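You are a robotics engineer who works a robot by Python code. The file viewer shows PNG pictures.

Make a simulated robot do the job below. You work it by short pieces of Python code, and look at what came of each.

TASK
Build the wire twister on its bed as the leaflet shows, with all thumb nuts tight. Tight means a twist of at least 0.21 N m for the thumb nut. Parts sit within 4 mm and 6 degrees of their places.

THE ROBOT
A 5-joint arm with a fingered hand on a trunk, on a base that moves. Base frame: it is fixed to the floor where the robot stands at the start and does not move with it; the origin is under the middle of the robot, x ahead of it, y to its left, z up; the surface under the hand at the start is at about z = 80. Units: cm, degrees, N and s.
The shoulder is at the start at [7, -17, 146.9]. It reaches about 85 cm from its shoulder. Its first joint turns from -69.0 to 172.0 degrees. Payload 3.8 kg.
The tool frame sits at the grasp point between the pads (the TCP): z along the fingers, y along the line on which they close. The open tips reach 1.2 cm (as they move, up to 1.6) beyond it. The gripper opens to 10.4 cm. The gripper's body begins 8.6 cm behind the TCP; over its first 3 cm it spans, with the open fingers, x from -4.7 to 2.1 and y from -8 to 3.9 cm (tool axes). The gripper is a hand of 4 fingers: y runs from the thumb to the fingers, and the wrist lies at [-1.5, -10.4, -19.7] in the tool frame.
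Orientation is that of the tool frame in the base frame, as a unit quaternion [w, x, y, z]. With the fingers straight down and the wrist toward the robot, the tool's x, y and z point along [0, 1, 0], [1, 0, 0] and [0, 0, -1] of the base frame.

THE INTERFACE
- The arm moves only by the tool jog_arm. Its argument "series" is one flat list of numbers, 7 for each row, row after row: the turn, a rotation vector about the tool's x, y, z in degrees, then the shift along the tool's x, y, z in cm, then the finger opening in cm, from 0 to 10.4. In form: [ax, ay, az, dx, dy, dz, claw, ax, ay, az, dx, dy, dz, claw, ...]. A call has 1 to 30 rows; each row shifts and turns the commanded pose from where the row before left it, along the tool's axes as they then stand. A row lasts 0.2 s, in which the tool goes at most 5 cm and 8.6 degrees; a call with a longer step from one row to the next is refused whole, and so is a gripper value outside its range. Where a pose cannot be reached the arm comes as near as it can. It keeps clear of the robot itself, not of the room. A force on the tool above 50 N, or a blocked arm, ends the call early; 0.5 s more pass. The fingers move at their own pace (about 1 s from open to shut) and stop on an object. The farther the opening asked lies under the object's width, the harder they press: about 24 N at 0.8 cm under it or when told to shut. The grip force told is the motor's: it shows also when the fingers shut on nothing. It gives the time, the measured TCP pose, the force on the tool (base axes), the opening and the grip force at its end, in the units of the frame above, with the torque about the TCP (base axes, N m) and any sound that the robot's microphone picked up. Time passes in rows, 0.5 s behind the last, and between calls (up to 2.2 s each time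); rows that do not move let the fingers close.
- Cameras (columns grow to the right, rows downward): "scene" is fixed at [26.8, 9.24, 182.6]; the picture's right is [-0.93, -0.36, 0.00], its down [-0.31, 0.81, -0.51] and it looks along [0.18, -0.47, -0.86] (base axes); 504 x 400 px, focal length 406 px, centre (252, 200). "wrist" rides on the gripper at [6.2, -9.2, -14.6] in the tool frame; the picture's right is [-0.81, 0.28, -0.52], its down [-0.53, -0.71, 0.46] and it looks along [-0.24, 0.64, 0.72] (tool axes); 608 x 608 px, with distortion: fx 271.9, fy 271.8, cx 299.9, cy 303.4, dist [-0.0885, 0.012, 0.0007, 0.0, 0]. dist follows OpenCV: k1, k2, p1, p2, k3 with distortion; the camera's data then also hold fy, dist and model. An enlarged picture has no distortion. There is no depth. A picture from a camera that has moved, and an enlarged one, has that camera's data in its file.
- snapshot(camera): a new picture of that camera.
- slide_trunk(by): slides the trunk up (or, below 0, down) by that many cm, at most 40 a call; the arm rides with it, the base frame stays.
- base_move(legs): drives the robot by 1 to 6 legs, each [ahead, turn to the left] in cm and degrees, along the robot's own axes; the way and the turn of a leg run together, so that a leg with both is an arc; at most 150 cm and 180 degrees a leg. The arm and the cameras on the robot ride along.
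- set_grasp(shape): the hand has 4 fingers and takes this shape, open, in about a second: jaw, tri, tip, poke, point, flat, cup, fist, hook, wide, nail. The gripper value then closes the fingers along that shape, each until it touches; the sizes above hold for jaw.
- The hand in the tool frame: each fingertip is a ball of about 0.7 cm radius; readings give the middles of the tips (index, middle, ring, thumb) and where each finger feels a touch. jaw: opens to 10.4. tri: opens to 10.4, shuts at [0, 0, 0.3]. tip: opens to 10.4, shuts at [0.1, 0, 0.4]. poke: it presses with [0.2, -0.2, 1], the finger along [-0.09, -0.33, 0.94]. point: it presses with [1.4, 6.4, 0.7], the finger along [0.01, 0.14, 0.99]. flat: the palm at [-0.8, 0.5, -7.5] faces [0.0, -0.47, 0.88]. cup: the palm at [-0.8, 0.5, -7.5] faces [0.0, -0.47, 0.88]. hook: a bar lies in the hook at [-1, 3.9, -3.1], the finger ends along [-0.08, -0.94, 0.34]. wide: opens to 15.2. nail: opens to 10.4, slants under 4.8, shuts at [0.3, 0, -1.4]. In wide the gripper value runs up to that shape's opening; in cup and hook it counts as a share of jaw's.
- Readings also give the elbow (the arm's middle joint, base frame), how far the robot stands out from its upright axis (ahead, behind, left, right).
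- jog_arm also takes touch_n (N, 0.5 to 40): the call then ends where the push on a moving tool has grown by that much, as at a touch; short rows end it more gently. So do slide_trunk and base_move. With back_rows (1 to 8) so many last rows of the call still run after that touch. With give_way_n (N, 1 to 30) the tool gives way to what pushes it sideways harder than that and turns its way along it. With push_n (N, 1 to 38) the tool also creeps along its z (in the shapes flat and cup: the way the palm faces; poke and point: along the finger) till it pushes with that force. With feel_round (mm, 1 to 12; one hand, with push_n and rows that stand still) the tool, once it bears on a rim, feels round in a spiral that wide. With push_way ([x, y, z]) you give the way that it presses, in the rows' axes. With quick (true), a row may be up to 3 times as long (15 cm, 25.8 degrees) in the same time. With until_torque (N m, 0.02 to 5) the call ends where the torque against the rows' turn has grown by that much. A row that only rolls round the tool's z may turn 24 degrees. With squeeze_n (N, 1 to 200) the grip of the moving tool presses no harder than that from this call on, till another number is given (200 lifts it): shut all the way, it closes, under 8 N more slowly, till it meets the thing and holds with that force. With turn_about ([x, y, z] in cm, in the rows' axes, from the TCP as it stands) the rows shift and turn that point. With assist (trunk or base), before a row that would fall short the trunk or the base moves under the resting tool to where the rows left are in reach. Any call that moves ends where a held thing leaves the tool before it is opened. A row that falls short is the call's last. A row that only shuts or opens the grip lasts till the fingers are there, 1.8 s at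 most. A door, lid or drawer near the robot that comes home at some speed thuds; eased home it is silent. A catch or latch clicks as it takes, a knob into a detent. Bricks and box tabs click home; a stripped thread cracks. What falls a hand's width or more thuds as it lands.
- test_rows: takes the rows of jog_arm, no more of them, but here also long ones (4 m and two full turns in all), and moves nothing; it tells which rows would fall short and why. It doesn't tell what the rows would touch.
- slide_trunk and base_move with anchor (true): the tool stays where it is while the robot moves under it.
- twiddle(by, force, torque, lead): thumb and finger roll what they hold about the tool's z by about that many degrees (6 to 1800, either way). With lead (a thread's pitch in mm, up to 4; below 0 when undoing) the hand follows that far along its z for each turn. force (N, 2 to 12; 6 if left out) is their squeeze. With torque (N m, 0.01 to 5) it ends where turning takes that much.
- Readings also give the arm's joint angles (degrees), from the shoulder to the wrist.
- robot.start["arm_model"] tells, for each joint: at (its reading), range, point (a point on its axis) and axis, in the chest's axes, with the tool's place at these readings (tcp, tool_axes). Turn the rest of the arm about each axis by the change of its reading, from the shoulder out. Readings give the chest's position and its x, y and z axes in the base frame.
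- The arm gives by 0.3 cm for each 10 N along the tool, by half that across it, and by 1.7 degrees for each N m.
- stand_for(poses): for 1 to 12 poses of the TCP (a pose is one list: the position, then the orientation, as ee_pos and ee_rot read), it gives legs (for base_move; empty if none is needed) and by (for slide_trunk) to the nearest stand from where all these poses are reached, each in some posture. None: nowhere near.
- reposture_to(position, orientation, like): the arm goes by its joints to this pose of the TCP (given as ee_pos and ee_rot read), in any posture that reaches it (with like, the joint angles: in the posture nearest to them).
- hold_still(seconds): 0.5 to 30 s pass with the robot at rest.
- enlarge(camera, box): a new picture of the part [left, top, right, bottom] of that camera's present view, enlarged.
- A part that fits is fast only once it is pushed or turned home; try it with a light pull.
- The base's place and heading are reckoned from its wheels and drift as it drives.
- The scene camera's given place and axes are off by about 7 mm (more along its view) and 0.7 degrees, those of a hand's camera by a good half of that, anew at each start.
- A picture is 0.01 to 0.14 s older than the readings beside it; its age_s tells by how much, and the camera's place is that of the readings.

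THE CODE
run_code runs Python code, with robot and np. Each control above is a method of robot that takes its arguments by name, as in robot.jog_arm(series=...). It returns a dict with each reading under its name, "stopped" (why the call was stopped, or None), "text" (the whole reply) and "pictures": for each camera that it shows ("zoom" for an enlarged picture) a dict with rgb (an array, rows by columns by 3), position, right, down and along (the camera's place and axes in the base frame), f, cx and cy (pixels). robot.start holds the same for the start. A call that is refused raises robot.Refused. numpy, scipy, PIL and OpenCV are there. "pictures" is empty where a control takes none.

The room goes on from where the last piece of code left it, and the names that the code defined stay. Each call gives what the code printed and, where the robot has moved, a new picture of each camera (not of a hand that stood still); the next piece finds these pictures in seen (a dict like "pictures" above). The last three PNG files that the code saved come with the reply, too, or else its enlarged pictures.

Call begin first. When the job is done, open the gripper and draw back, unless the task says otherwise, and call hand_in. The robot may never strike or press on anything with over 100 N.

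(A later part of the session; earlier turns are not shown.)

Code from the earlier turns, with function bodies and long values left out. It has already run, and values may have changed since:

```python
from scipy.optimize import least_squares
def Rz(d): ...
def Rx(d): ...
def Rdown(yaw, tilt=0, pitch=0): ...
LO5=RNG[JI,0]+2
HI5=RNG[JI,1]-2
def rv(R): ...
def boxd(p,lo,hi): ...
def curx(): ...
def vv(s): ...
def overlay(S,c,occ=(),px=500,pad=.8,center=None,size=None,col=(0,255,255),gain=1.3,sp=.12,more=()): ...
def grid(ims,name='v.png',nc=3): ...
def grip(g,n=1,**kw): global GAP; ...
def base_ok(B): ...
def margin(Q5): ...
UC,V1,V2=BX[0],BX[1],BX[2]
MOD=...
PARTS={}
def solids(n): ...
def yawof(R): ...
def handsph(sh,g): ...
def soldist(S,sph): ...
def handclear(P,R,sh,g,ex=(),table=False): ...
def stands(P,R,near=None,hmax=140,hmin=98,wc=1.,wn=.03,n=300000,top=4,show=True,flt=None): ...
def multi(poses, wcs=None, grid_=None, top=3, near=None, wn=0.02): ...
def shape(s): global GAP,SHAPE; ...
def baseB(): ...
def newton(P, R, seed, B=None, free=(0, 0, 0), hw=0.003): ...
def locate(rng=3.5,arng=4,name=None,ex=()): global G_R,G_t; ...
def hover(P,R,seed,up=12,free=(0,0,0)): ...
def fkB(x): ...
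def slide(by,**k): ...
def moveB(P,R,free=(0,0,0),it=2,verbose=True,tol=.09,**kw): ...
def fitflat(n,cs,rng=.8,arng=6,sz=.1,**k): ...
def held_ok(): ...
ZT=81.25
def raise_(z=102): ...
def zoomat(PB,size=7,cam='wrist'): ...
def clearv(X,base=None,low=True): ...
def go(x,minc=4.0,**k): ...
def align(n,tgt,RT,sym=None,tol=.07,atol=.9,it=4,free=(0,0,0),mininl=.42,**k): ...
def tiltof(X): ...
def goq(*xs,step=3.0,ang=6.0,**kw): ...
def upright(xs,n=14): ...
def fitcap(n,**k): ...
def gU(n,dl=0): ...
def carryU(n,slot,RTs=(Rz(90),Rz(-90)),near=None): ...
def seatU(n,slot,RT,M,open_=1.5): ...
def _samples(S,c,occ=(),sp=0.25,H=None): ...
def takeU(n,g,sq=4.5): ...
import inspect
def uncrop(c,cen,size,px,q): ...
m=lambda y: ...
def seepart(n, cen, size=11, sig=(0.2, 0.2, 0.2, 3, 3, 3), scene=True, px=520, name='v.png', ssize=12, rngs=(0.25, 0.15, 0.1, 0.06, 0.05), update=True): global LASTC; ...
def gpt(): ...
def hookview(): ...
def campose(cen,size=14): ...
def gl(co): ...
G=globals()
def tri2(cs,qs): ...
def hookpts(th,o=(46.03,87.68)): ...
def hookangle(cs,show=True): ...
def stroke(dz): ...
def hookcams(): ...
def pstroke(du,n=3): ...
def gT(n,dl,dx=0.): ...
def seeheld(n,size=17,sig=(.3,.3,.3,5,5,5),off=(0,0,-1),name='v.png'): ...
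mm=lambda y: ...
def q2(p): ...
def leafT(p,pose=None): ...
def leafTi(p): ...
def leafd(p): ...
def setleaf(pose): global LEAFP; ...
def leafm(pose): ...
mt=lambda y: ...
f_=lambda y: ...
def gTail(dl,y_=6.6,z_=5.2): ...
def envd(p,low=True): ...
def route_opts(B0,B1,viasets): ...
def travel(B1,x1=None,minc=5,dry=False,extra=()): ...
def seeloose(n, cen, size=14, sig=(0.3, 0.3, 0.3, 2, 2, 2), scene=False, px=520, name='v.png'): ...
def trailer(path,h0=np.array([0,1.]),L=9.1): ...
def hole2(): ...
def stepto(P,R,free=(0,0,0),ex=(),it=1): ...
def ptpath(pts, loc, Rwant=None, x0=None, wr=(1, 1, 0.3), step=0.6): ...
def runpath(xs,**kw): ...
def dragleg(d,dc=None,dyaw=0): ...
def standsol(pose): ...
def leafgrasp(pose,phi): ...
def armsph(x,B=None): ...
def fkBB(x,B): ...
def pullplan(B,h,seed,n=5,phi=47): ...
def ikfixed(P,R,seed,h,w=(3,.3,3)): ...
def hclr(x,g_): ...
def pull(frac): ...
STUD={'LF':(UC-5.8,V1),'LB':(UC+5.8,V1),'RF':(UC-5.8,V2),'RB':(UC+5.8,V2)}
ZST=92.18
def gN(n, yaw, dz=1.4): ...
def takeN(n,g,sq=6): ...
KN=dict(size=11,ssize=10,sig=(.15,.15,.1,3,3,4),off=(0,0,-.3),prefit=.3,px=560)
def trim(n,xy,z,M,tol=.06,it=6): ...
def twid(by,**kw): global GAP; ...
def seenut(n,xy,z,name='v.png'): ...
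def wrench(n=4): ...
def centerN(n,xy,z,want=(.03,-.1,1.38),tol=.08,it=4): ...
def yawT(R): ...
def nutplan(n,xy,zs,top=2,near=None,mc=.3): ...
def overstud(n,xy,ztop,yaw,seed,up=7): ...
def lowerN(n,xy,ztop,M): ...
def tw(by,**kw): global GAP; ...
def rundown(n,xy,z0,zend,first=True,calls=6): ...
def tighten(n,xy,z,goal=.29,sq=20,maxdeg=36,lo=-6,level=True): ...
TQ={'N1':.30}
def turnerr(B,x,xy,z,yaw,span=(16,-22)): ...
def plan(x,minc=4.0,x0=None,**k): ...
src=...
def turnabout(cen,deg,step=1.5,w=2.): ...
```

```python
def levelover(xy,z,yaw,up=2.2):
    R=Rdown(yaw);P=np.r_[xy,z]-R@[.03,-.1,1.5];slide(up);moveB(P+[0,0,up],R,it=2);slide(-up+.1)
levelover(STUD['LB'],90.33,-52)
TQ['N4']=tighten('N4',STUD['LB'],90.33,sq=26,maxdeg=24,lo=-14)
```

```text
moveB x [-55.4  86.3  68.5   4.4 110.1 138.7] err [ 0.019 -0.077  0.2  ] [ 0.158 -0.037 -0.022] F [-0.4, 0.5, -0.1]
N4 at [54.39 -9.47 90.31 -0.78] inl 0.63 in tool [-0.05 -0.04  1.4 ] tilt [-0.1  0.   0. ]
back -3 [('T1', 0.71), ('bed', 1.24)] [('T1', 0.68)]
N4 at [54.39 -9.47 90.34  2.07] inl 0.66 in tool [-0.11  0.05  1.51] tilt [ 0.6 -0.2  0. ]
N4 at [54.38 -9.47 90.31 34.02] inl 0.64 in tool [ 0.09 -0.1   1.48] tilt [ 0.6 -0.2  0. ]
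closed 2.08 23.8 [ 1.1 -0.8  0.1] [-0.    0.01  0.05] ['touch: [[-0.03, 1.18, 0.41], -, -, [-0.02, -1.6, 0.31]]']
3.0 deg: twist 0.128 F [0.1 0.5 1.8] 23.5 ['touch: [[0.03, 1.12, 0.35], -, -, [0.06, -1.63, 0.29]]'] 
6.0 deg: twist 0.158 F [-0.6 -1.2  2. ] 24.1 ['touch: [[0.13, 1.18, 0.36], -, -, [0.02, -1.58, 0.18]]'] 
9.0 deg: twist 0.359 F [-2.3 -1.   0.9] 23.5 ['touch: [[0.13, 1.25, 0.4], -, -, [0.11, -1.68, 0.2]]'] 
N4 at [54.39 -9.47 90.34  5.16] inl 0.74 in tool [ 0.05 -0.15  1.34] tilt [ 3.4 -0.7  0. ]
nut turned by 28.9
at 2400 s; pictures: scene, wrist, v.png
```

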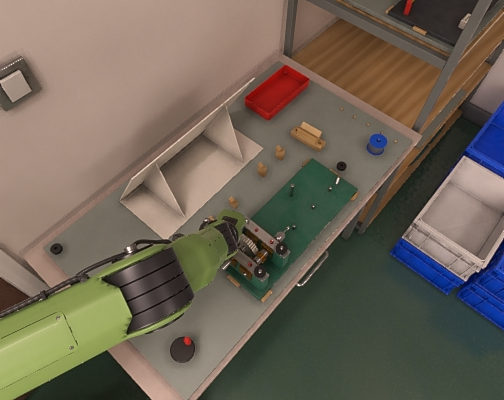

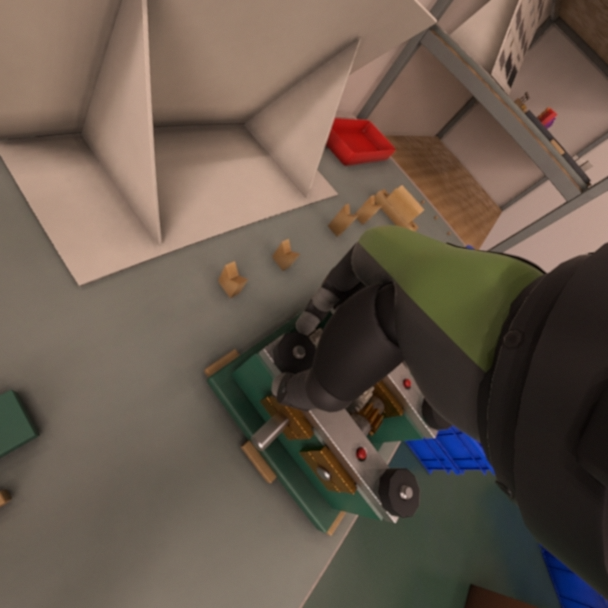

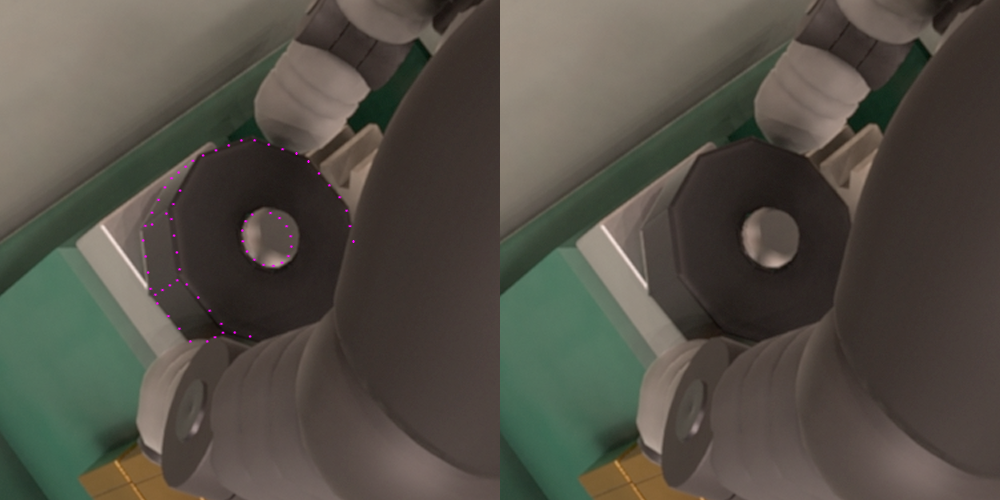

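```python
slide(9);PARTS['N4']['p']=np.array([*STUD['LB'],90.33])
def turnerr(B,x,xy,z,yaw,span=(14,-18)):
    P=np.r_[xy,z+1.42];x,ep,er=newton(P,Rdown(yaw),x,B=B);out=[]
    if ep>.05 or np.linalg.norm(er)>.3: return x,[99,99]
    for d_ in span:
        y=x[:5]
        for k in (.5,1):
            Rw=Rdown(yaw+d_*k);f_=lambda y:(lambda p,r:np.r_[p-P,1.5*rv(Rw.T@r)])(*fkBB(np.r_[y,x[5]],B));y=least_squares(f_,np.clip(y,LO5+.01,HI5-.01),bounds=(LO5,HI5),max_nfev=40).x
        out.append(round(float(np.linalg.norm(np.degrees(rv(Rw.T@fkBB(np.r_[y,x[5]],B)[1])))),1))
    return x,out
res=[]
for u_ in (35,42,49,56):
  for v_ in (56,61):
    for th in (-35,-25,-15,-5):
        B=np.array([u_,v_,th],float)
        if not base_ok(B[None])[0]: continue
        for yw in (-25,-35,-45):
            x,e=turnerr(B,[-53,85,70,5,105,136],STUD['RB'],90.33,yw)
            if x[5]<141 and margin(x[None,:5])[0]>7: res.append((max(e),B,yw,x.round(0),e))
res.sort(key=lambda a:a[0])
for r_ in res[:6]:
    xp,ep,er=newton(*gN('N5',20)(),[-45,122,110,0,95,114],B=r_[1]);print(r_,'pick',xp.round(0),round(ep+np.linalg.norm(er),2))
```

```text
(4.6, array([42., 61., -5.]), -45, array([-55.,  79.,  46.,  21., 112., 135.]), [4.6, 4.4]) pick [-45. 125.  99.   9. 106. 111.] 0.0
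(5.3, array([49., 61., -5.]), -45, array([-52.,  71.,  37.,  29., 103., 137.]), [5.3, 3.8]) pick [-50. 112. 106.   0.  92. 119.] 0.0
(5.7, array([ 56.,  61., -15.]), -45, array([-53.,  77.,  43.,  29., 101., 135.]), [5.7, 5.6]) pick [-47. 117. 115.  -2.  90. 117.] 0.0
(5.8, array([ 56.,  56., -25.]), -45, array([-53.,  84.,  65.,  13., 100., 137.]), [5.2, 5.8]) pick [-19. 145. 124.  14. 116.  96.] 1.49
(5.9, array([ 56.,  56., -15.]), -35, array([-51.,  71.,  48.,  30.,  87., 140.]), [5.9, 5.7]) pick [-45. 122. 125. -11.  95. 114.] 0.0
(6.1, array([42., 61., -5.]), -35, array([-53.,  79.,  41.,  32., 103., 134.]), [5.8, 6.1]) pick [-45. 125.  99.   9. 106. 111.] 0.0
at 2401 s; pictures: scene, wrist
```

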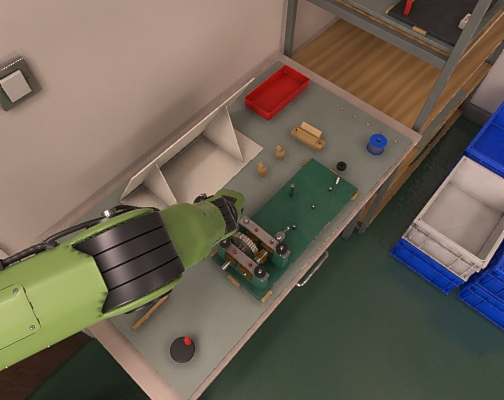

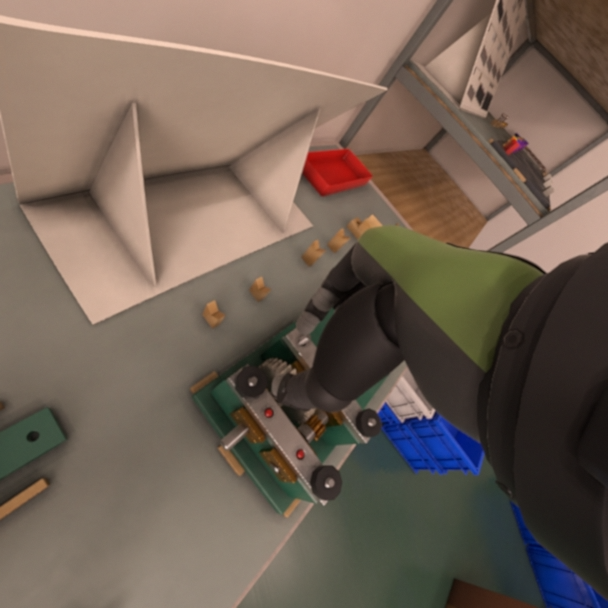

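```python
grip(3.8,3);g=gN('N5',20)
x,ep,er=newton(*g(),[-45,122,110,0,95,114]);print(x.round(0),ep,er,handclear(*g(),'tip',3.8,['N5']))
raise_(104)
y1,ep,er=newton(np.array([66,18,104.]),Rdown(5),[-55,100,105,5,70,146],free=(2,2,2));print(y1.round(0),ep,clearv(y1));go(y1)
y2,ep,er=newton(g()[0]+[-7,0,16],g()[1],x);print(y2.round(0),ep,clearv(y2));go(y2);locate(rng=1.5)
stepto(g()[0]+[-3,0,9],g()[1],ex=['N5']);c=zoomat(PARTS['N5']['p']+[0,0,1],8);fitflat('N5',[c],arng=10,syaw=12)
stepto(g()[0]+[0,0,4],g()[1],ex=['N5'],it=2);c=zoomat(PARTS['N5']['p']+[0,0,1],7);fitflat('N5',[c],rng=.4,arng=2,syaw=12)
grid([overlay(solids('N5'),c,px=420,sp=.2)])
```

```text
[-29. 140. 105.  24. 110.  98.] 0.0006839126839833674 [ 0. -0.  0.] [('wall', 2.63), ('doorhandle', 9.86), ('leaf', 12.76)]
raised to [ 54.5 -10.  103.8]
[-59.  93. 100.  20.  71. 148.] 0.3033580925383542 [12.523]
[-44. 124. 113.   7.  91. 129.] 0.00048593987546568867 [6.675]
locate d [-0.077 -0.03  -0.015  0.028  0.005 -0.617] score 0.55/0.39 inl 0.30 n 298 base [ 52.139  64.283 -22.143]
arm clear 11.9 [('wall', 5.63), ('doorhandle', 9.83)] moveB x [-37.4 131.9 110.4  12.5 101.1 115.6] err [ 0.035 -0.097  0.02 ] [-0.    0.    0.11] F [0.4, -0.2, 0.2]
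N5 [89.732 19.217 81.17   0.734] inl 0.71 n 150
arm clear 11.6 [('wall', 2.64), ('doorhandle', 9.87)] moveB x [-30.2 139.5 106.1  21.3 111.  102.9] err [-0.047  0.018  0.06 ] [ 0.149  0.063 -0.143] F [-0.3, -0.8, 0.7]
N5 [89.791 19.287 81.199  0.829] inl 0.82 n 128
at 2421 s; pictures: scene, wrist, v.png
```

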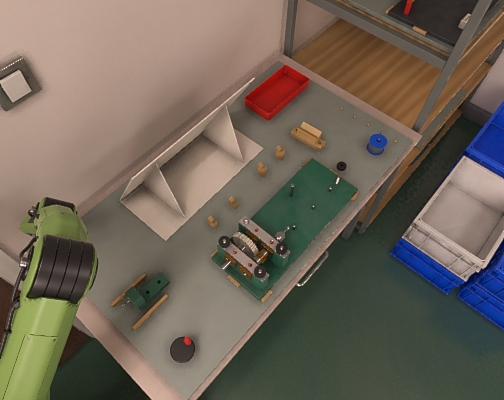

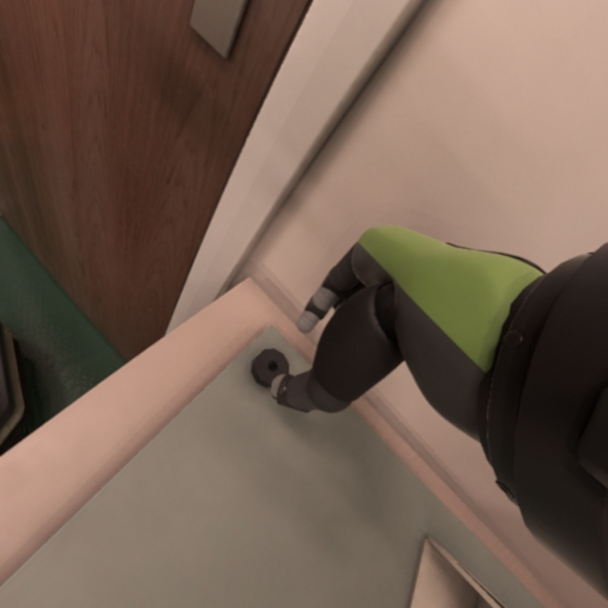

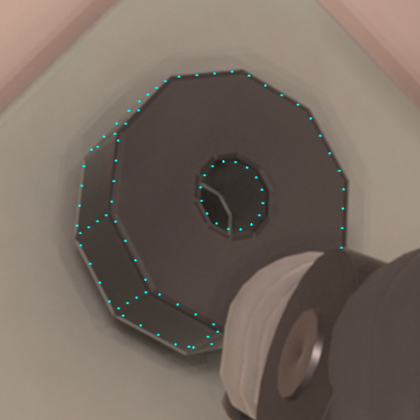

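```python
takeN('N5',g)
raise_(98);print(clearv(curx()))
y2,ep,er=newton(np.array([76,22,104.]),Rdown(20),curx());print(y2.round(0),ep,clearv(y2));moveB(np.array([84,20,102.]),Rdown(20),it=1);go(y2);held_ok()
BRB=np.array([8.,-7,22]);x,e=turnerr(BRB,[-48,117,123,-2,78,126],STUD['RB'],90.33,70);print(x.round(0),e);XP=x
travel(BRB-[3,0,0],XP,dry=True)
```

```text
in tool [0.09 0.   2.31] inl 0.75
yaw off [ 0.     0.    -0.756]
82.73:(-0.4 -0.2 0.1) 82.64:(-0.4 0.1 0.4) 82.57:(0.2 0.1 -0.2) 82.44:(-0.2 0.2 1.1)
closed 2.46 3.0 ['fingertips: [[-0.01, 1.88, 0.42], [-0.8, -0.29, -5.4], [-2.54, -0.57, -6.15], [0.06, -2.25, 0.35]]', 'touch: [[0.09, 1.41, 0.43], -, -, [0.0, -1.62, 0.3]]'] [-0.452 -0.103  0.86 ]
inhand [ 0.13 -0.04  1.36] d [ 0.08  0.01 -0.04 -2.27 -0.56 -1.55] inl 0.90 n 127
   tilt [ 0.1 -2.4  0. ] gap 2.47 ['touch: [[0.11, 1.38, 0.39], -, -, [0.02, -1.58, 0.29]]']
raised to [89.8 19.1 97.9]
[-0.377]
[-52. 110. 119.  -3.  76. 142.] 0.00035693302755895656 [8.97]
moveB x [-42.  126.7 113.9   6.   94.8 130.9] err [ 0.022 -0.088 -0.15 ] [ 0.086 -0.405  0.154] F [1.1, -0.1, 0.5]
upright path: tilt 0 clear 5.5
gap 2.47 ['touch: [[0.11, 1.42, 0.39], -, -, [0.03, -1.67, 0.3]]']
[-48. 117. 122.  -2.  79. 126.] [4.5, 0.1]
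legs [[0.0, -145.0], [54.0, 0.0], [0.0, -99.0], [-59.0, 0.0], [0.0, -73.0]] carry 0 clear 9.0 gap 5.8
at 2443 s; pictures: scene, wrist, v.png
```

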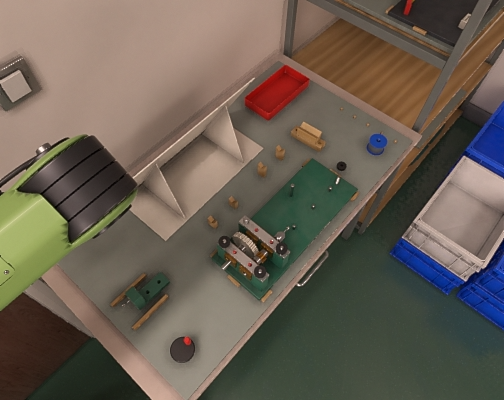

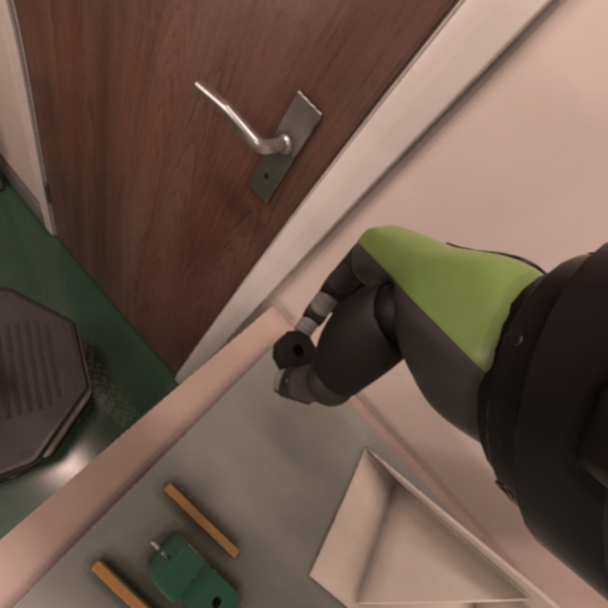

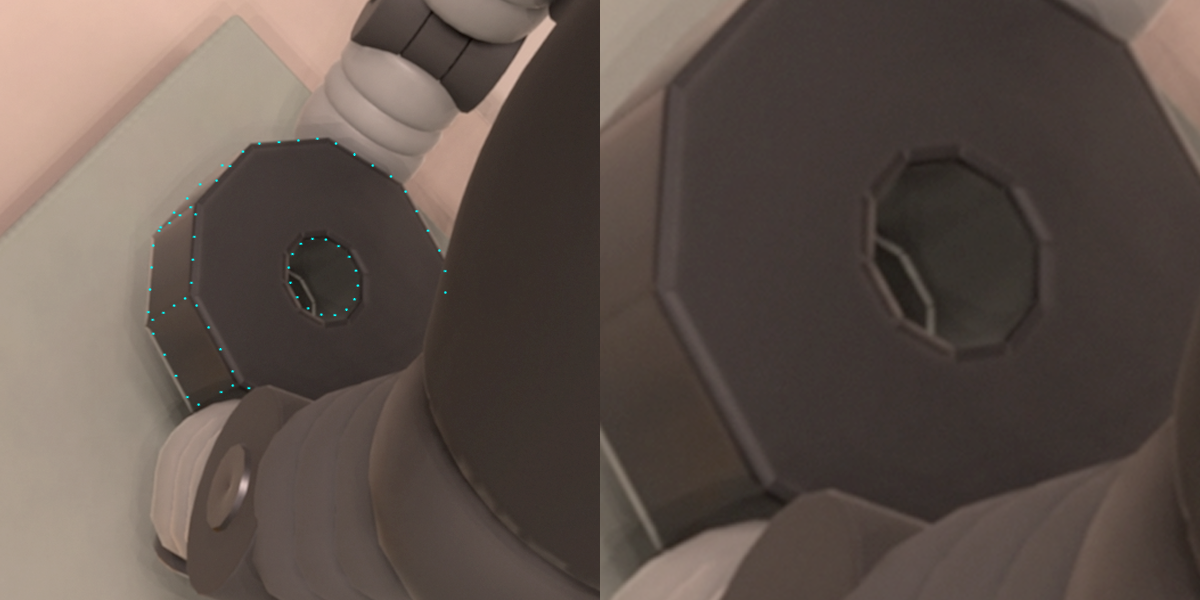

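```python
BRB=np.array([7.,-13.5,30]);x,e=turnerr(BRB,[-48,117,123,-2,78,126],STUD['RB'],90.33,70);print(x.round(0),e);XP=x
travel(BRB-np.r_[4*Rz(30)[:2,0],0],XP);held_ok()
xv,ep,er=newton(np.array([48,-20,106.]),Rdown(70),XP,free=(2,2,2));print(xv.round(0),ep,clearv(xv));go(xv);locate(rng=6)
B=baseB();d=BRB[:2]-B[:2];fw=d@Rz(B[2])[:2,0];print(B,'forward',fw)
B1=B+np.r_[fw*Rz(B[2])[:2,0],0];print(turnerr(B1,XP,STUD['RB'],90.33,70))
```

```text
[-48. 116. 125. -10.  84. 127.] [3.2, 2.6]
legs [[0.0, -145.0], [54.0, 0.0], [0.0, -100.0], [-68.0, 0.0], [0.0, -63.0]] carry 0 clear 9.0 gap 5.8
base [  9.6 -19.1  35.7]
gap 2.47 ['touch: [[-0.16, 1.38, 0.35], -, -, [-0.04, -1.6, 0.33]]']
[-54. 102. 141. -31.  74. 143.] 0.0002421324908688622 [8.585]
upright path: tilt 0 clear 8.6
locate d [ 3.227 -0.995 -0.075 -0.026  0.028  4.027] score 0.60/0.41 inl 0.26 n 1702 base [  6.079 -14.952  31.713]
[  6.079 -14.952  31.713] forward 1.5467304843193508
(array([-49.521, 113.093, 125.557, -11.632,  82.78 , 127.5  ]), [2.2, 3.7])
at 2467 s; pictures: scene, wrist
```

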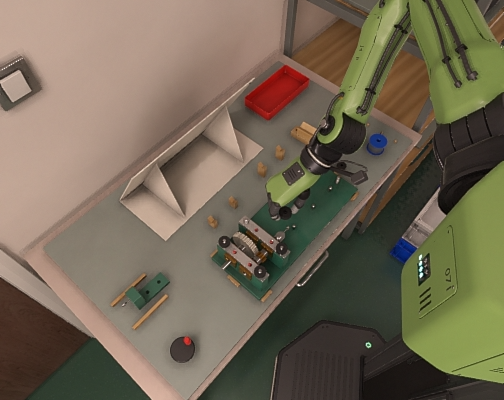

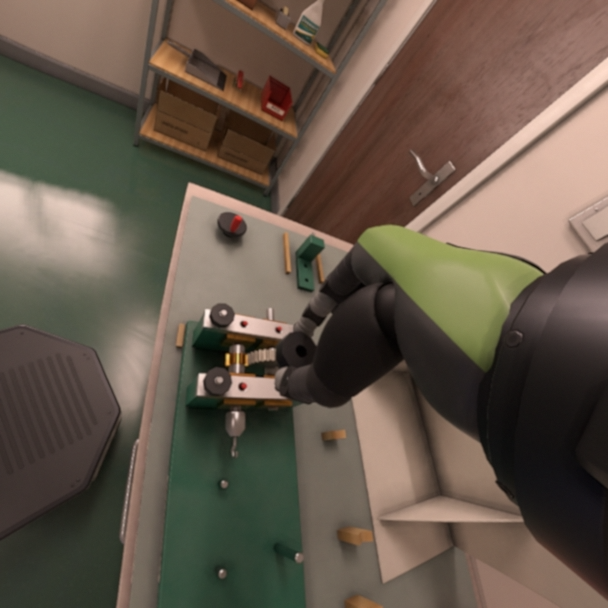

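```python
KN['scene']=True
print(turnerr(baseB(),XP,STUD['RB'],90.33,70))
M=overstud('N5',STUD['RB'],ZST,70,XP)
print(handclear(np.r_[STUD['RB'],91.7],M[3],'tip',3.4,['N5']))
M=lowerN('N5',STUD['RB'],ZST,M)
```

```text
(array([-47.933, 116.294, 124.367,  -9.779,  86.29 , 126.214]), [3.3, 2.0])
ik [-48.9 120.  123.4  -8.8  89.7 128.5] err 0.0 [-0. -0. -0.]
upright path: tilt 2 clear 8.7
gap 2.46 ['touch: [[-0.07, 1.43, 0.41], -, -, [-0.18, -1.56, 0.32]]']
locate d [ 0.069  0.243  0.002 -0.071  0.005 -0.017] score 0.72/0.44 inl 0.29 n 1537 base [  5.998 -15.203  31.73 ]
inhand [-0.   -0.07  1.33] d [-0.13 -0.04 -0.04  1.56  1.49 -0.46] inl 0.83 n 112
   tilt [-1.3  1.8  0. ] gap 2.46 ['touch: [[-0.14, 1.48, 0.4], -, -, [-0.2, -1.47, 0.24]]']
moveB x [-47.6 118.4 125.2 -11.2  88.1 130.2] err [ 0.012 -0.042 -0.233] [-0.177 -0.034 -0.198] F [-0.6, -0.1, -1.1]
cam [ 0.16 -0.08  0.03 -0.01 -0.03  0.09] inl 0.62 | inhand [-0.02 -0.04  1.38] d [-0.02  0.03  0.05  1.1   0.35  1.27] inl 0.55 n 264
   part at [ 54.42  -17.307  92.856] need dp [-0.037 -0.186 -0.226] drot [ 0.706 -0.64   0.   ]
cam [ 0.06 -0.05  0.01  0.   -0.02  0.08] inl 0.67 | inhand [-0.04 -0.04  1.39] d [-0.02  0.01  0.01 -0.13 -0.12 -0.79] inl 0.60 n 262
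   part at [ 54.453 -17.531  92.574] need dp [-0.069  0.038  0.056] drot [ 0.541 -0.597  0.   ]
cam [ 0.09 -0.17  0.    0.   -0.02  0.07] inl 0.66 | inhand [-0.03 -0.04  1.39] d [ 0.01 -0.    0.    0.3  -0.14  0.51] inl 0.75 n 118
cam [ 0.03  0.04  0.02 -0.01 -0.04  0.06] inl 0.66 | inhand [-0.03 -0.04  1.39] d [-0.   -0.   -0.    0.13 -0.03  0.26] inl 0.78 n 118
left [-0.05 -0.02 -0.45] tilt [-1.1  0.6  0. ]
[('T2', 0.8), ('gear', 0.83), ('bed', 1.31)]
93.84:(0.6 0.2 0.2) 93.75:(-0.1 0.3 0.3) 93.66:(-0.4 0.4 0.2) 93.48:(-0.1 0.3 0.5) 93.41:(-0.1 0.3 0.4) 93.30:(-0.2 0.9 0.3) 93.30:(-0.3 0.6 0.3)
93.13:(-0.0 1.5 1.0) 92.96:(-0.5 1.5 0.9) 92.76:(-0.5 1.6 0.8) 92.30:(-0.6 1.4 -0.1)
92.35:(-1.0 0.9 0.3) 92.35:(-0.5 1.0 0.6) 92.25:(-1.3 1.2 1.3) 92.23:(-1.6 2.2 2.3)
cam [ 0.07 -0.06  0.    0.01 -0.    0.03] inl 0.68 | inhand [-0.05 -0.08  1.34] d [-0.02 -0.04 -0.05 -1.2   0.52 -1.5 ] inl 0.66 n 236
   part at [ 54.315 -17.475  90.888] need dp [ 0.069 -0.018  1.292] drot [0. 0. 0.]
at 2494 s; pictures: scene, wrist, v.png
```

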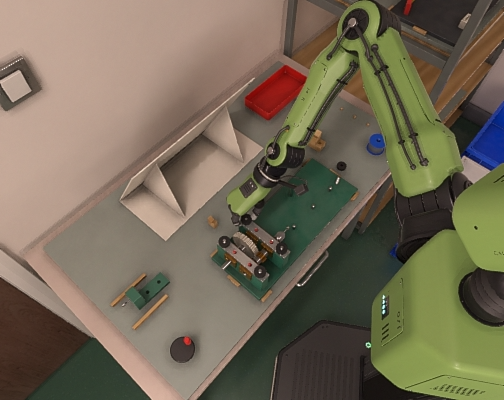

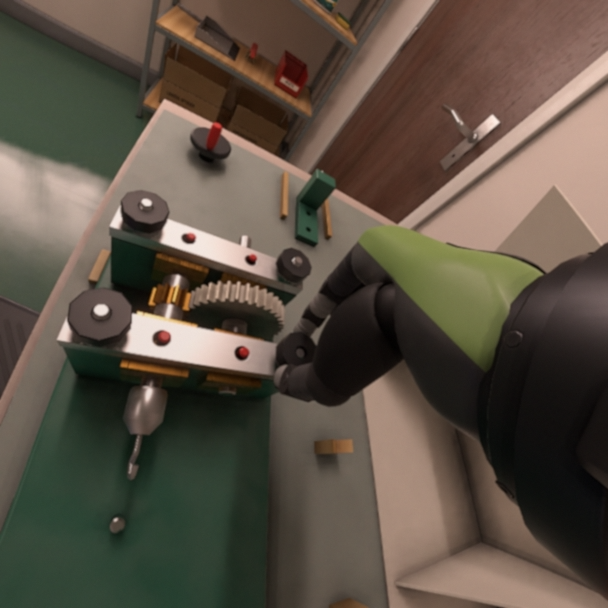

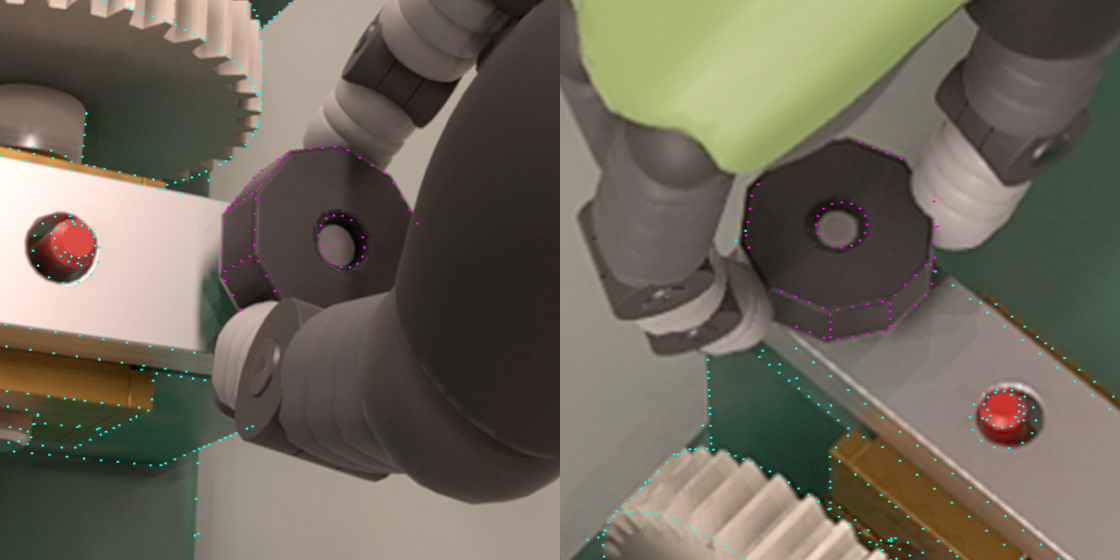

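```python
zn=rundown('N5',STUD['RB'],90.87,90.32)
for k in range(2):
    if zn>90.42: centerN('N5',STUD['RB'],zn,want=(.03,-.1,1.4));zn=rundown('N5',STUD['RB'],zn,90.32,first=False)
assert zn<90.42
TQ['N5']=tighten('N5',STUD['RB'],90.33,sq=24,maxdeg=33,lo=-16,goal=.29)
```

```text
twiddle: ['finger_gap: 2.99', 'fingers rolled: 401.0', 'strokes: 11']
N5 at [ 54.38 -17.49  90.66  -1.73] inl 0.70 in tool [-0.01  0.03  1.41] tilt [-0.8 -0.4 -0. ]
twiddle: ['finger_gap: 2.95', 'fingers rolled: 399.0', 'strokes: 11']
N5 at [ 54.37 -17.48  90.5    9.3 ] inl 0.69 in tool [0.02 0.03 1.45] tilt [-0.8 -0.4 -0. ]
twiddle: ['finger_gap: 2.84', 'fingers rolled: 264.0', 'strokes: 7', 'stopped: it turns too hard, or the strokes slip, at about 0.10 N m']
N5 at [ 54.38 -17.48  90.39  25.96] inl 0.75 in tool [0.04 0.03 1.49] tilt [-0.7 -0.4 -0. ]
N5 at [ 54.37 -17.48  90.4   25.97] inl 0.73 in tool [0.04 0.03 1.48] tilt [-0.7 -0.4 -0. ]
back 10 [('gear', 0.7), ('T2', 0.98)] [('T2', 0.59)]
N5 at [ 54.38 -17.49  90.39  25.14] inl 0.64 in tool [0.03 0.1  1.47] tilt [-2.8 -1.1 -0. ]
N5 at [ 54.38 -17.49  90.22  24.79] inl 0.61 in tool [ 0.06 -0.08  1.64] tilt [-2.8 -1.1 -0. ]
closed 2.12 24.1 [ 0.3 -0.7 -0. ] [0.02 0.01 0.02] ['touch: [[0.11, 1.18, 0.4], -, -, [0.03, -1.49, 0.31]]']
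3.0 deg: twist 0.086 F [-0.1 -0.8  0.8] 23.8 ['touch: [[-0.02, 1.32, 0.37], -, -, [0.07, -1.49, 0.22]]'] 
6.0 deg: twist 0.099 F [ 1.1 -2.1  0.3] 24.0 ['touch: [[-0.03, 1.31, 0.41], -, -, [0.04, -1.47, 0.26]]'] 
9.0 deg: twist 0.109 F [ 1.4 -2.   0.9] 23.6 ['touch: [[0.02, 1.23, 0.41], -, -, [0.04, -1.55, 0.22]]'] 
12.0 deg: twist 0.122 F [ 1.9 -2.1  0.5] 24.3 ['touch: [[0.04, 1.35, 0.37], -, -, [0.0, -1.59, 0.22]]'] 
15.0 deg: twist 0.106 F [ 2.  -1.5  0.5] 24.2 ['touch: [[-0.03, 1.2, 0.41], -, -, [0.12, -1.47, 0.26]]'] 
18.0 deg: twist 0.116 F [ 2.2 -1.3  0.4] 24.3 ['touch: [[0.01, 1.2, 0.38], -, -, [0.03, -1.47, 0.36]]'] 
21.0 deg: twist 0.122 F [ 2.2 -2.6  2.5] 24.0 ['touch: [[0.0, 1.27, 0.42], -, -, [0.0, -1.53, 0.31]]'] 
24.0 deg: twist 0.102 F [ 1.7 -2.4  1.5] 23.4 ['touch: [[0.07, 1.18, 0.27], -, -, [0.1, -1.6, 0.31]]'] 
27.0 deg: twist 0.113 F [ 2.5 -1.2  0. ] 23.9 ['touch: [[-0.02, 1.2, 0.38], -, -, [0.12, -1.61, 0.4]]'] 
30.0 deg: twist 0.126 F [ 2.  -0.9 -0. ] 23.7 ['touch: [[-0.02, 1.18, 0.41], -, -, [0.16, -1.65, 0.29]]'] 
33.0 deg: twist 0.083 F [ 1.4 -1.4 -0.1] 23.8 ['touch: [[0.04, 1.16, 0.35], -, -, [0.18, -1.63, 0.32]]'] 
N5 at [ 54.38 -17.49  90.37  -3.94] inl 0.55 in tool [-0.04 -0.09  1.45] tilt [-3.   0.8  0. ]
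nut turned by 28.7
at 2593 s; pictures: scene, wrist, v.png
```

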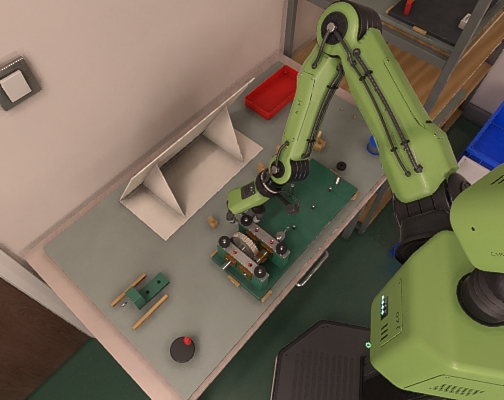

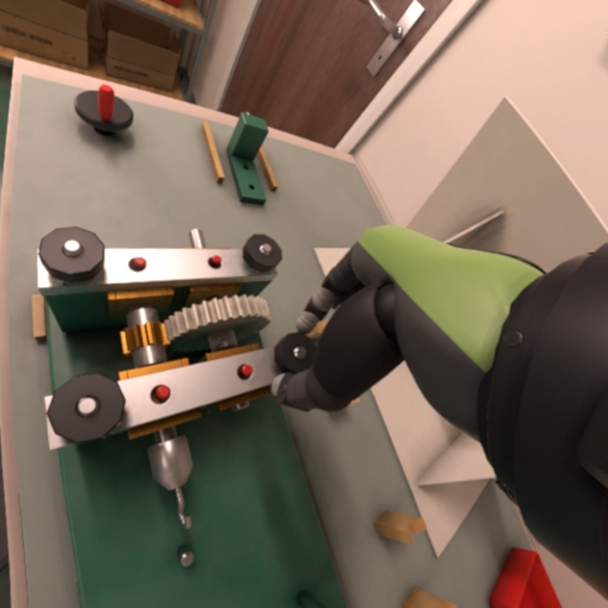

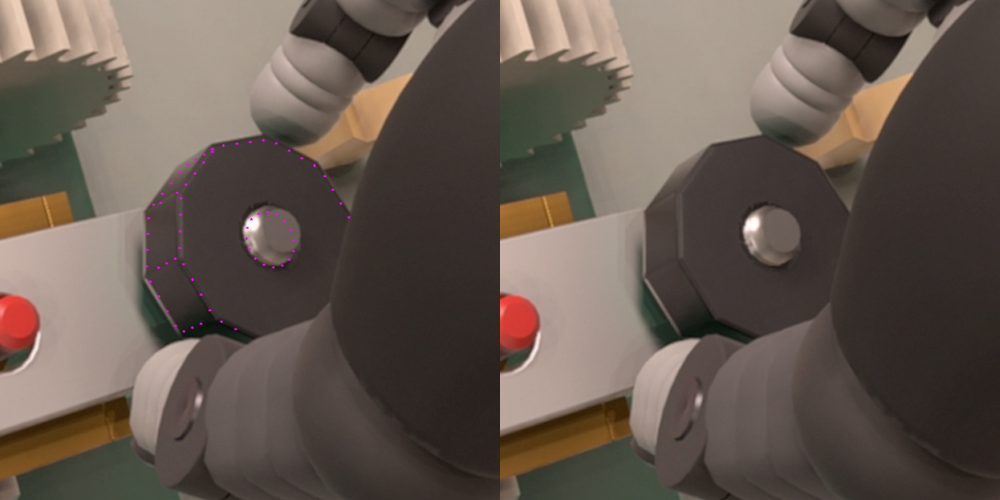

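```python
levelover(STUD['RB'],90.33,70);grip(3.3,3);centerN('N5',STUD['RB'],90.34,want=(.03,-.1,1.42))
r=tw(300,force=9);P,R=seenut('N5',STUD['RB'],90.33)
if not r['stopped']: r=tw(300,force=9);P,R=seenut('N5',STUD['RB'],90.33)
TQ['N5']=tighten('N5',STUD['RB'],90.33,sq=24,maxdeg=33,lo=-16,goal=.29)
```

```text
moveB x [-47.3 117.5 125.  -10.4  87.5 127.9] err [ 0.03  -0.043  0.02 ] [-0.122  0.341 -0.009] F [1.2, -0.7, 0.9]
N5 at [ 54.38 -17.48  90.37  29.82] inl 0.73 in tool [-0.11 -0.15  1.49] tilt [ 0.  -0.3  0. ]
N5 at [ 54.38 -17.48  90.38  -4.43] inl 0.67 in tool [ 0.06 -0.09  1.43] tilt [-0.1 -0.3 -0. ]
twiddle: ['finger_gap: 3.75', 'fingers rolled: 92.0', 'strokes: 3', 'stopped: it turns too hard, or the strokes slip, at about 0.21 N m']
N5 at [ 54.38 -17.48  90.36  15.1 ] inl 0.68 in tool [ 0.1  -0.1   1.47] tilt [-0.  -0.3 -0. ]
N5 at [ 54.38 -17.48  90.36  14.82] inl 0.66 in tool [ 0.07 -0.11  1.47] tilt [-0.  -0.3 -0. ]
back -1 [('T2', 0.9), ('gear', 1.02)] [('T2', 0.53)]
N5 at [ 54.37 -17.48  90.36  15.48] inl 0.70 in tool [ 0.12 -0.1   1.46] tilt [-0.  -0.3 -0. ]
closed 2.27 24.2 [ 1.7 -2.2 -0.1] [ 0.    0.02 -0.01] ['touch: [[0.09, 1.45, 0.32], -, -, [0.02, -1.48, 0.2]]']
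3.0 deg: twist 0.108 F [ 1.8 -2.5  0. ] 24.2 ['touch: [[0.11, 1.39, 0.29], -, -, [0.01, -1.5, 0.28]]'] 
6.0 deg: twist 0.151 F [ 3.8 -3.2  0.6] 24.1 ['touch: [[0.32, 1.35, 0.35], -, -, [0.21, -1.53, 0.35]]'] 
9.0 deg: twist 0.228 F [ 4.4 -6.3  0. ] 24.0 ['touch: [[0.12, 1.38, 0.33], -, -, [-0.02, -1.55, 0.3]]'] 
10.5 deg: twist 0.214 F [ 2.4 -5.8 -0.1] 24.1 ['touch: [[0.09, 1.32, 0.33], -, -, [0.0, -1.59, 0.33]]'] 
12.0 deg: twist 0.107 F [ 1.4 -3.9  0.2] 24.0 ['touch: [[0.09, 1.34, 0.26], -, -, [0.24, -1.5, 0.29]]'] 
15.0 deg: twist 0.054 F [ 0.5 -1.9  0.2] 10.8 ['touch: [[-0.02, 1.31, 0.41], -, -, [-0.05, -1.56, 0.3]]'] 
18.0 deg: twist 0.048 F [ 0.8 -1.1  0.3] 10.8 ['touch: [[-0.03, 1.26, 0.37], -, -, [0.0, -1.54, 0.33]]'] 
21.0 deg: twist 0.061 F [ 0.3 -2.4  0.1] 24.1 ['touch: [[0.08, 1.27, 0.37], -, -, [-0.03, -1.52, 0.29]]'] 
24.0 deg: twist 0.148 F [-0.2 -3.3 -1. ] 24.0 ['touch: [[0.13, 1.31, 0.35], -, -, [-0.02, -1.51, 0.32]]'] 
27.0 deg: twist 0.261 F [ 1.5 -3.   0. ] 23.7 ['touch: [[0.01, 1.34, 0.45], -, -, [0.06, -1.51, 0.35]]'] 
28.5 deg: twist 0.383 F [-0.6 -2.9  0.2] 24.5 ['touch: [[-0.09, 1.33, 0.43], -, -, [0.17, -1.5, 0.29]]'] 
N5 at [ 54.38 -17.49  90.34  14.47] inl 0.58 in tool [-0.04 -0.16  1.48] tilt [-1.3  1.6  0. ]
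nut turned by 1.0
at 2644 s; pictures: scene, wrist, v.png
```

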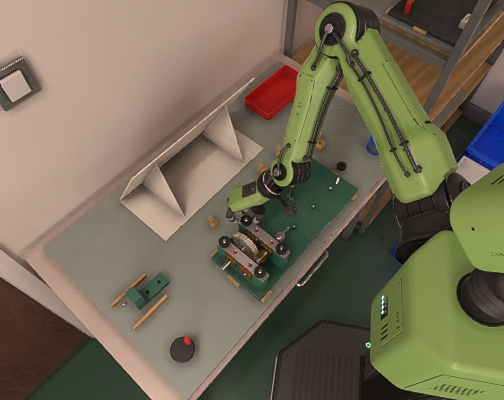

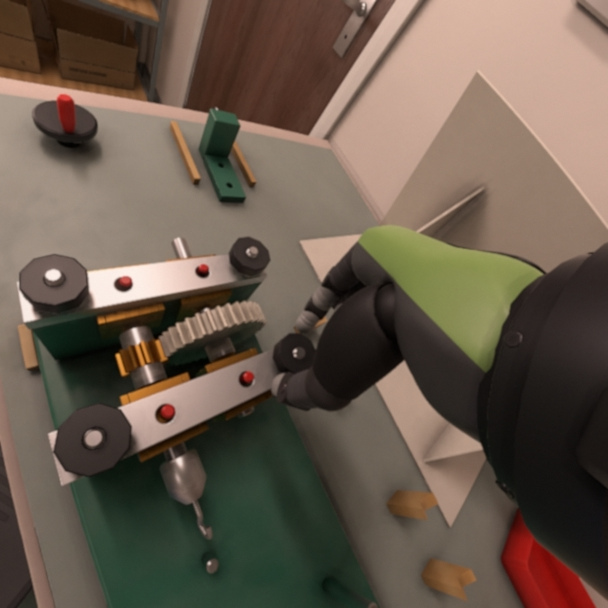

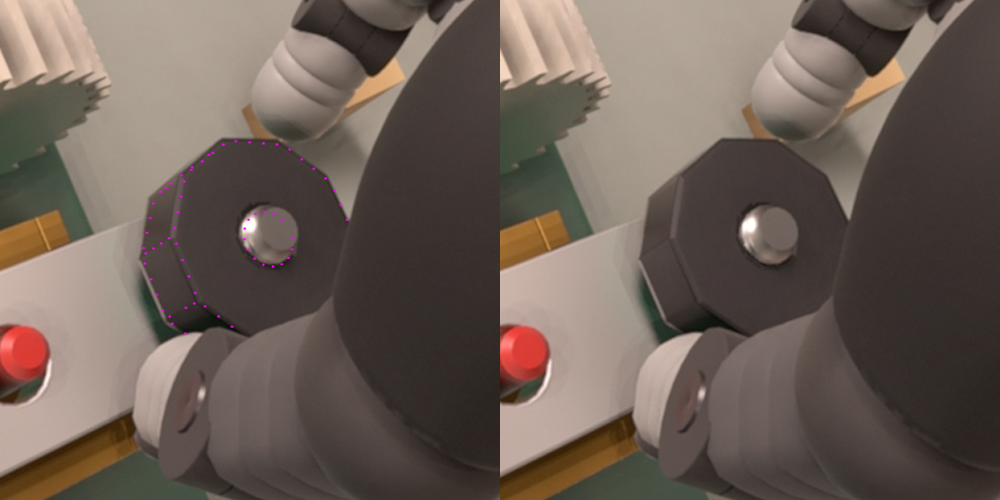

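```python
slide(9);PARTS['N5']['p']=np.array([*STUD['RB'],90.34]);print(TQ)
a=PARTS['crank']; print(a['p'],yawof(a['R']))
for s in MOD[a['k']]: print(vv(s).min(0).round(2),vv(s).max(0).round(2))
ZD=2.35
RC=np.c_[[0,0,1.],[1,0,0],[0,1,0]];print(np.linalg.det(RC))
PC=np.array([UC+2.5,-6.67,87.66])
def gC(al,beta=0):
    # tool pose in the crank's frame
    Rl=Rz(90)@Rz(beta)@Rx(al)@Rdown(0);return np.array([0,0,ZD])-Rl@[0,0,.37],Rl
for al in (15,20,25,30,40):
    pl_,Rl=gC(al);Pp,Rp_=a['p']+a['R']@pl_,a['R']@Rl;Pq,Rq=PC+RC@pl_,RC@Rl
    s_=handsph('tri',5.4);s_=np.c_[s_[:,:3]@Rp_.T+Pp,s_[:,3]]
    print('== al',al,'z place',Rq[:,2].round(2),'handle clear %.2f'%soldist(solids('crank')[2:3],s_).min(),handclear(Pp,Rp_,'tri',6.5,['crank'],table=True),handclear(Pq,Rq,'tri',6.2,['crank'],table=True))
    stands(Pp,Rp_,wc=.5,top=1,n=150000);stands(Pq,Rq,top=3,n=200000,hmin=90,hmax=144)
```

```text
{'N1': 0.3, 'N3': np.float64(0.32142857142857145), 'N4': np.float64(0.35892857142857143), 'N5': np.float64(0.38321428571428573)}
[45.603 14.537 81.15 ] -92.0152839356644
[-1.22 -1.22  0.  ] [1.22 1.22 1.86]
[-2.68 -2.68  1.86] [2.68 2.68 2.84]
[ 1.31 -0.63  2.84] [2.61 0.63 6.23]
1.0
== al 15 z place [ 0.   -0.97 -0.26] handle clear 0.45 [('bench', 1.39), ('leaf', 21.59), ('doorhandle', 39.81)] [('bench', 1.8), ('spin', 2.39), ('gear', 2.58)]
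  B [  5.  52. -10.] x [-44. 120. 116.  -7. 124. 114.] cl 8.4 dh 1.2 dr 0.2 dq 4.8 sc 1.6
  B [-14.  20.  76.] x [-44.  54.  70. -87.  62. 134.] cl -0.5 dh 0.2 dr 0.7 dq 3.8 sc 109.5
  B [-19.  35.  59.] x [-44.  67.  66. -72.  56. 127.] cl -0.5 dh 0.4 dr 0.6 dq 4.2 sc 109.7
  B [-12.   5.  95.] x [-31.  42.  49. -86.  63. 141.] cl -0.5 dh 0.3 dr 0.7 dq 4.0 sc 109.7
== al 20 z place [ 0.   -0.94 -0.34] handle clear 0.70 [('bench', 1.32), ('leaf', 21.39), ('doorhandle', 39.98)] [('spin', 2.39), ('gear', 2.58), ('U1', 2.62)]
  B [-5. 44.  3.] x [-43. 118. 113.  -9. 135. 114.] cl 7.8 dh 1.1 dr 0.3 dq 4.7 sc 1.8
  B [-15.  25.  67.] x [-44.  59.  74. -82.  62. 133.] cl 1.1 dh 0.2 dr 0.6 dq 3.9 sc 108.3
  B [-12.  11.  89.] x [-37.  43.  56. -81.  68. 141.] cl 1.1 dh 0.1 dr 0.7 dq 4.1 sc 108.4
  B [-13.  -7. 100.] x [-17.  42.  37. -84.  60. 142.] cl 1.1 dh 0.6 dr 0.6 dq 3.9 sc 108.6
== al 25 z place [ 0.   -0.91 -0.42] handle clear 0.93 [('bench', 1.24), ('leaf', 21.13), ('doorhandle', 40.15)] [('spin', 2.39), ('gear', 2.58), ('U1', 2.62)]
  B [-10.  40.  14.] x [-44. 107. 105.  -5. 136. 116.] cl 7.0 dh 1.1 dr 0.2 dq 4.5 sc 2.3
  B [-15.  26.  64.] x [-44.  59.  74. -77.  64. 134.] cl 2.7 dh 0.2 dr 0.7 dq 4.1 sc 7.1
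  B [-12.  12.  87.] x [-37.  43.  56. -77.  70. 143.] cl 2.7 dh 0.1 dr 0.7 dq 4.3 sc 7.2
  B [-13.  41.  43.] x [-44.  73.  81. -69.  59. 127.] cl 2.7 dh 0.4 dr 0.6 dq 4.8 sc 7.3
== al 30 z place [ 0.   -0.87 -0.5 ] handle clear 1.18 [('bench', 1.17), ('leaf', 20.74), ('doorhandle', 40.33)] [('spin', 2.39), ('gear', 2.57), ('U1', 2.61)]
  B [-19.  27.  35.] x [-44.  94.  98. -11. 140. 121.] cl 6.2 dh 1.0 dr 0.1 dq 4.7 sc 2.8
  B [-14.  28.  62.] x [-44.  59.  74. -71.  66. 136.] cl 4.2 dh 0.1 dr 0.7 dq 4.3 sc 6.0
  B [-15.  12.  81.] x [-32.  47.  55. -72.  67. 142.] cl 4.2 dh 0.2 dr 0.7 dq 4.3 sc 6.1
  B [-15.  -7.  95.] x [-13.  44.  37. -76.  62. 144.] cl 4.2 dh 0.6 dr 0.6 dq 4.1 sc 6.2
== al 40 z place [ 0.   -0.77 -0.64] handle clear 1.58 [('bench', 1.03), ('leaf', 20.04), ('doorhandle', 40.69)] [('spin', 2.38), ('gear', 2.55), ('U1', 2.61)]
  B [-3. 44. 16.] x [-44.  77.  93.  15. 117. 125.] cl 4.2 dh 0.9 dr 0.3 dq 3.8 sc 4.4
  B [-16.  16.  70.] x [-32.  51.  65. -67.  67. 142.] cl 6.9 dh 0.2 dr 0.8 dq 4.5 sc 4.1
  B [-9. 29. 47.] x [-42.  65.  93. -75.  65. 134.] cl 6.9 dh 0.3 dr 0.7 dq 4.8 sc 4.2
  B [-20.  -3.  85.] x [-10.  47.  39. -66.  59. 144.] cl 6.9 dh 0.6 dr 0.6 dq 4.5 sc 4.3
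at 2646 s; pictures: scene, wrist
```

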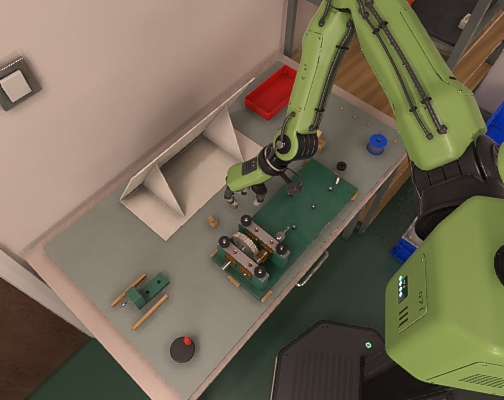

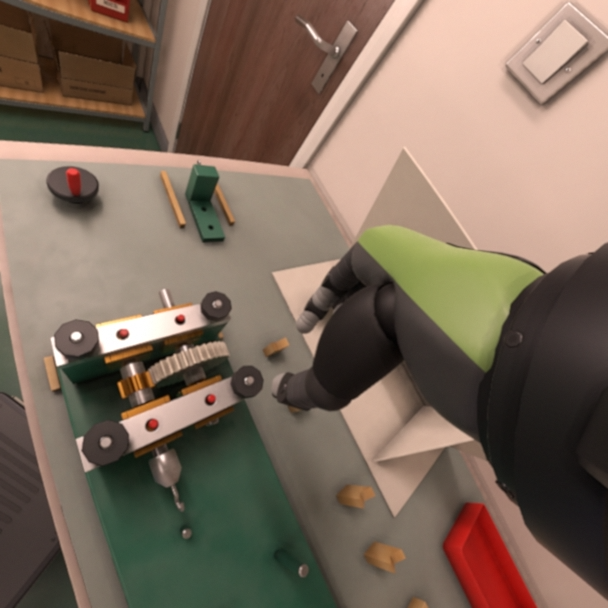

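```python
AL=25;pl_,Rl=gC(AL)
def gCr(): a=PARTS['crank'];return a['p']*[1,1,0]+[0,0,ZT-.05]+a['R']@pl_,a['R']@Rl
Pq,Rq=PC+RC@pl_,RC@Rl
if '_envd2' not in G: _envd2=envd
def envd(p,low=True):
    d=_envd2(p,low)
    if low: d['parts']=np.minimum.reduce([boxd(p,[39,-76,80],[70,-5,89.8]),boxd(p,[57,4,80],[68,20,88.2]),boxd(p,[42,11,80],[49,18,87.6]) if PARTS['crank'].get('on',True) and PARTS['crank']['p'][1]>5 else boxd(p,[48,-7,80],[54.2,0,91])])
    return d
sv=dict(PARTS['crank']);PARTS['crank']['on']=False
o=multi([[gCr()],[(Pq+[0,2,0],Rq)]],wcs=[.5,1],top=4,near=baseB(),wn=.005)
PARTS['crank'].update(sv);PARTS['crank']['on']=True
for k in o:
    x0=k['xs'][1];out=[]
    for dv in (3,0):
        x,ep,er=newton(Pq+[0,dv,0],Rq,x0,B=k['B']);out.append(x.round(1))
    print(k['B'],out)
```

```text
B [-15.  43.  45.] tot 5.3
      [-40.  59.  55.  20. 109. 137.   0.] 1.8
      [-42.  72.  75. -65.  57. 128.   0.] 3.2
B [-20.   28.   52.5] tot 6.1
      [-40.  62.  71.  -0. 117. 136.   0.] 2.2
      [-26.  67.  79. -81.  44. 126.   0.] 3.5
B [-12.5  55.5  30. ] tot 6.8
      [-46.  76.  57.  31. 116. 128.   0.] 2.1
      [-34.  78.  72. -53.  46. 121.   0.] 4.3
B [ 25.  68. -30.] tot 7.1
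      [-44. 114.  92.  38. 110. 112.   0.] 2.1
      [-35. 124. 114. -47.  59. 103.   0.] 4.4
[-15.  43.  45.] [array([-41.1,  71.6,  76.3, -67.3,  56.2, 127.4]), array([-43.4,  72. ,  71.6, -61.9,  58.4, 127.6])]
[-20.   28.   52.5] [array([-25. ,  66.8,  80.1, -82.8,  43.4, 125.2]), array([-27.8,  66.7,  75.9, -77.4,  46. , 126.7])]
[-12.5  55.5  30. ] [array([-33.9,  78.3,  74.1, -55.4,  45.9, 121.4]), array([-34.7,  78.6,  68.3, -49.5,  46.7, 121.2])]
[ 25.  68. -30.] [array([-34.7, 124.7, 115.5, -48.9,  59.8, 103.1]), array([-34.3, 123.9, 109.5, -42.6,  58.9, 102.2])]
at 2646 s; pictures: none, as the robot has not moved
```

```python
S_=dict(B=o[0]['B'],x=o[0]['xs'][0]);XP=o[0]['xs'][1]
raise_(106);shape('tri');grip(6.6,5,squeeze_n=200)
travel(S_['B'],S_['x'])
P,R=gCr();x,y=hover(P,R,S_['x'],up=16);print(clearv(y));go(y);locate(rng=5,name='w.png')
c=zoomat(PARTS['crank']['p']+[0,0,3],10);fitflat('crank',[c],rng=.6,arng=6,syaw=6);grid([overlay(solids('crank'),c,px=500,sp=.2)])
```

```text
raised to [ 54.4 -17.4 106.1]
legs [[0.0, 78.0], [62.0, 0.0], [0.0, -65.0]] carry 0 clear 13.6 gap 9.9
base [-14.1  44.8  44.2]
ik [-40.6  59.   53.3  23.2 108.5 137.5] err 0.0 [ 0. -0.  0.]
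[9.486]
locate d [ 0.857  1.721 -0.045  0.016  0.073  0.055] score 0.45/0.44 inl 0.27 n 503 base [-14.971  43.179  44.15 ]
crank [ 45.406  14.527  81.154 -89.995] inl 0.74 n 58
at 2667 s; pictures: scene, wrist, w.png, v.png
```

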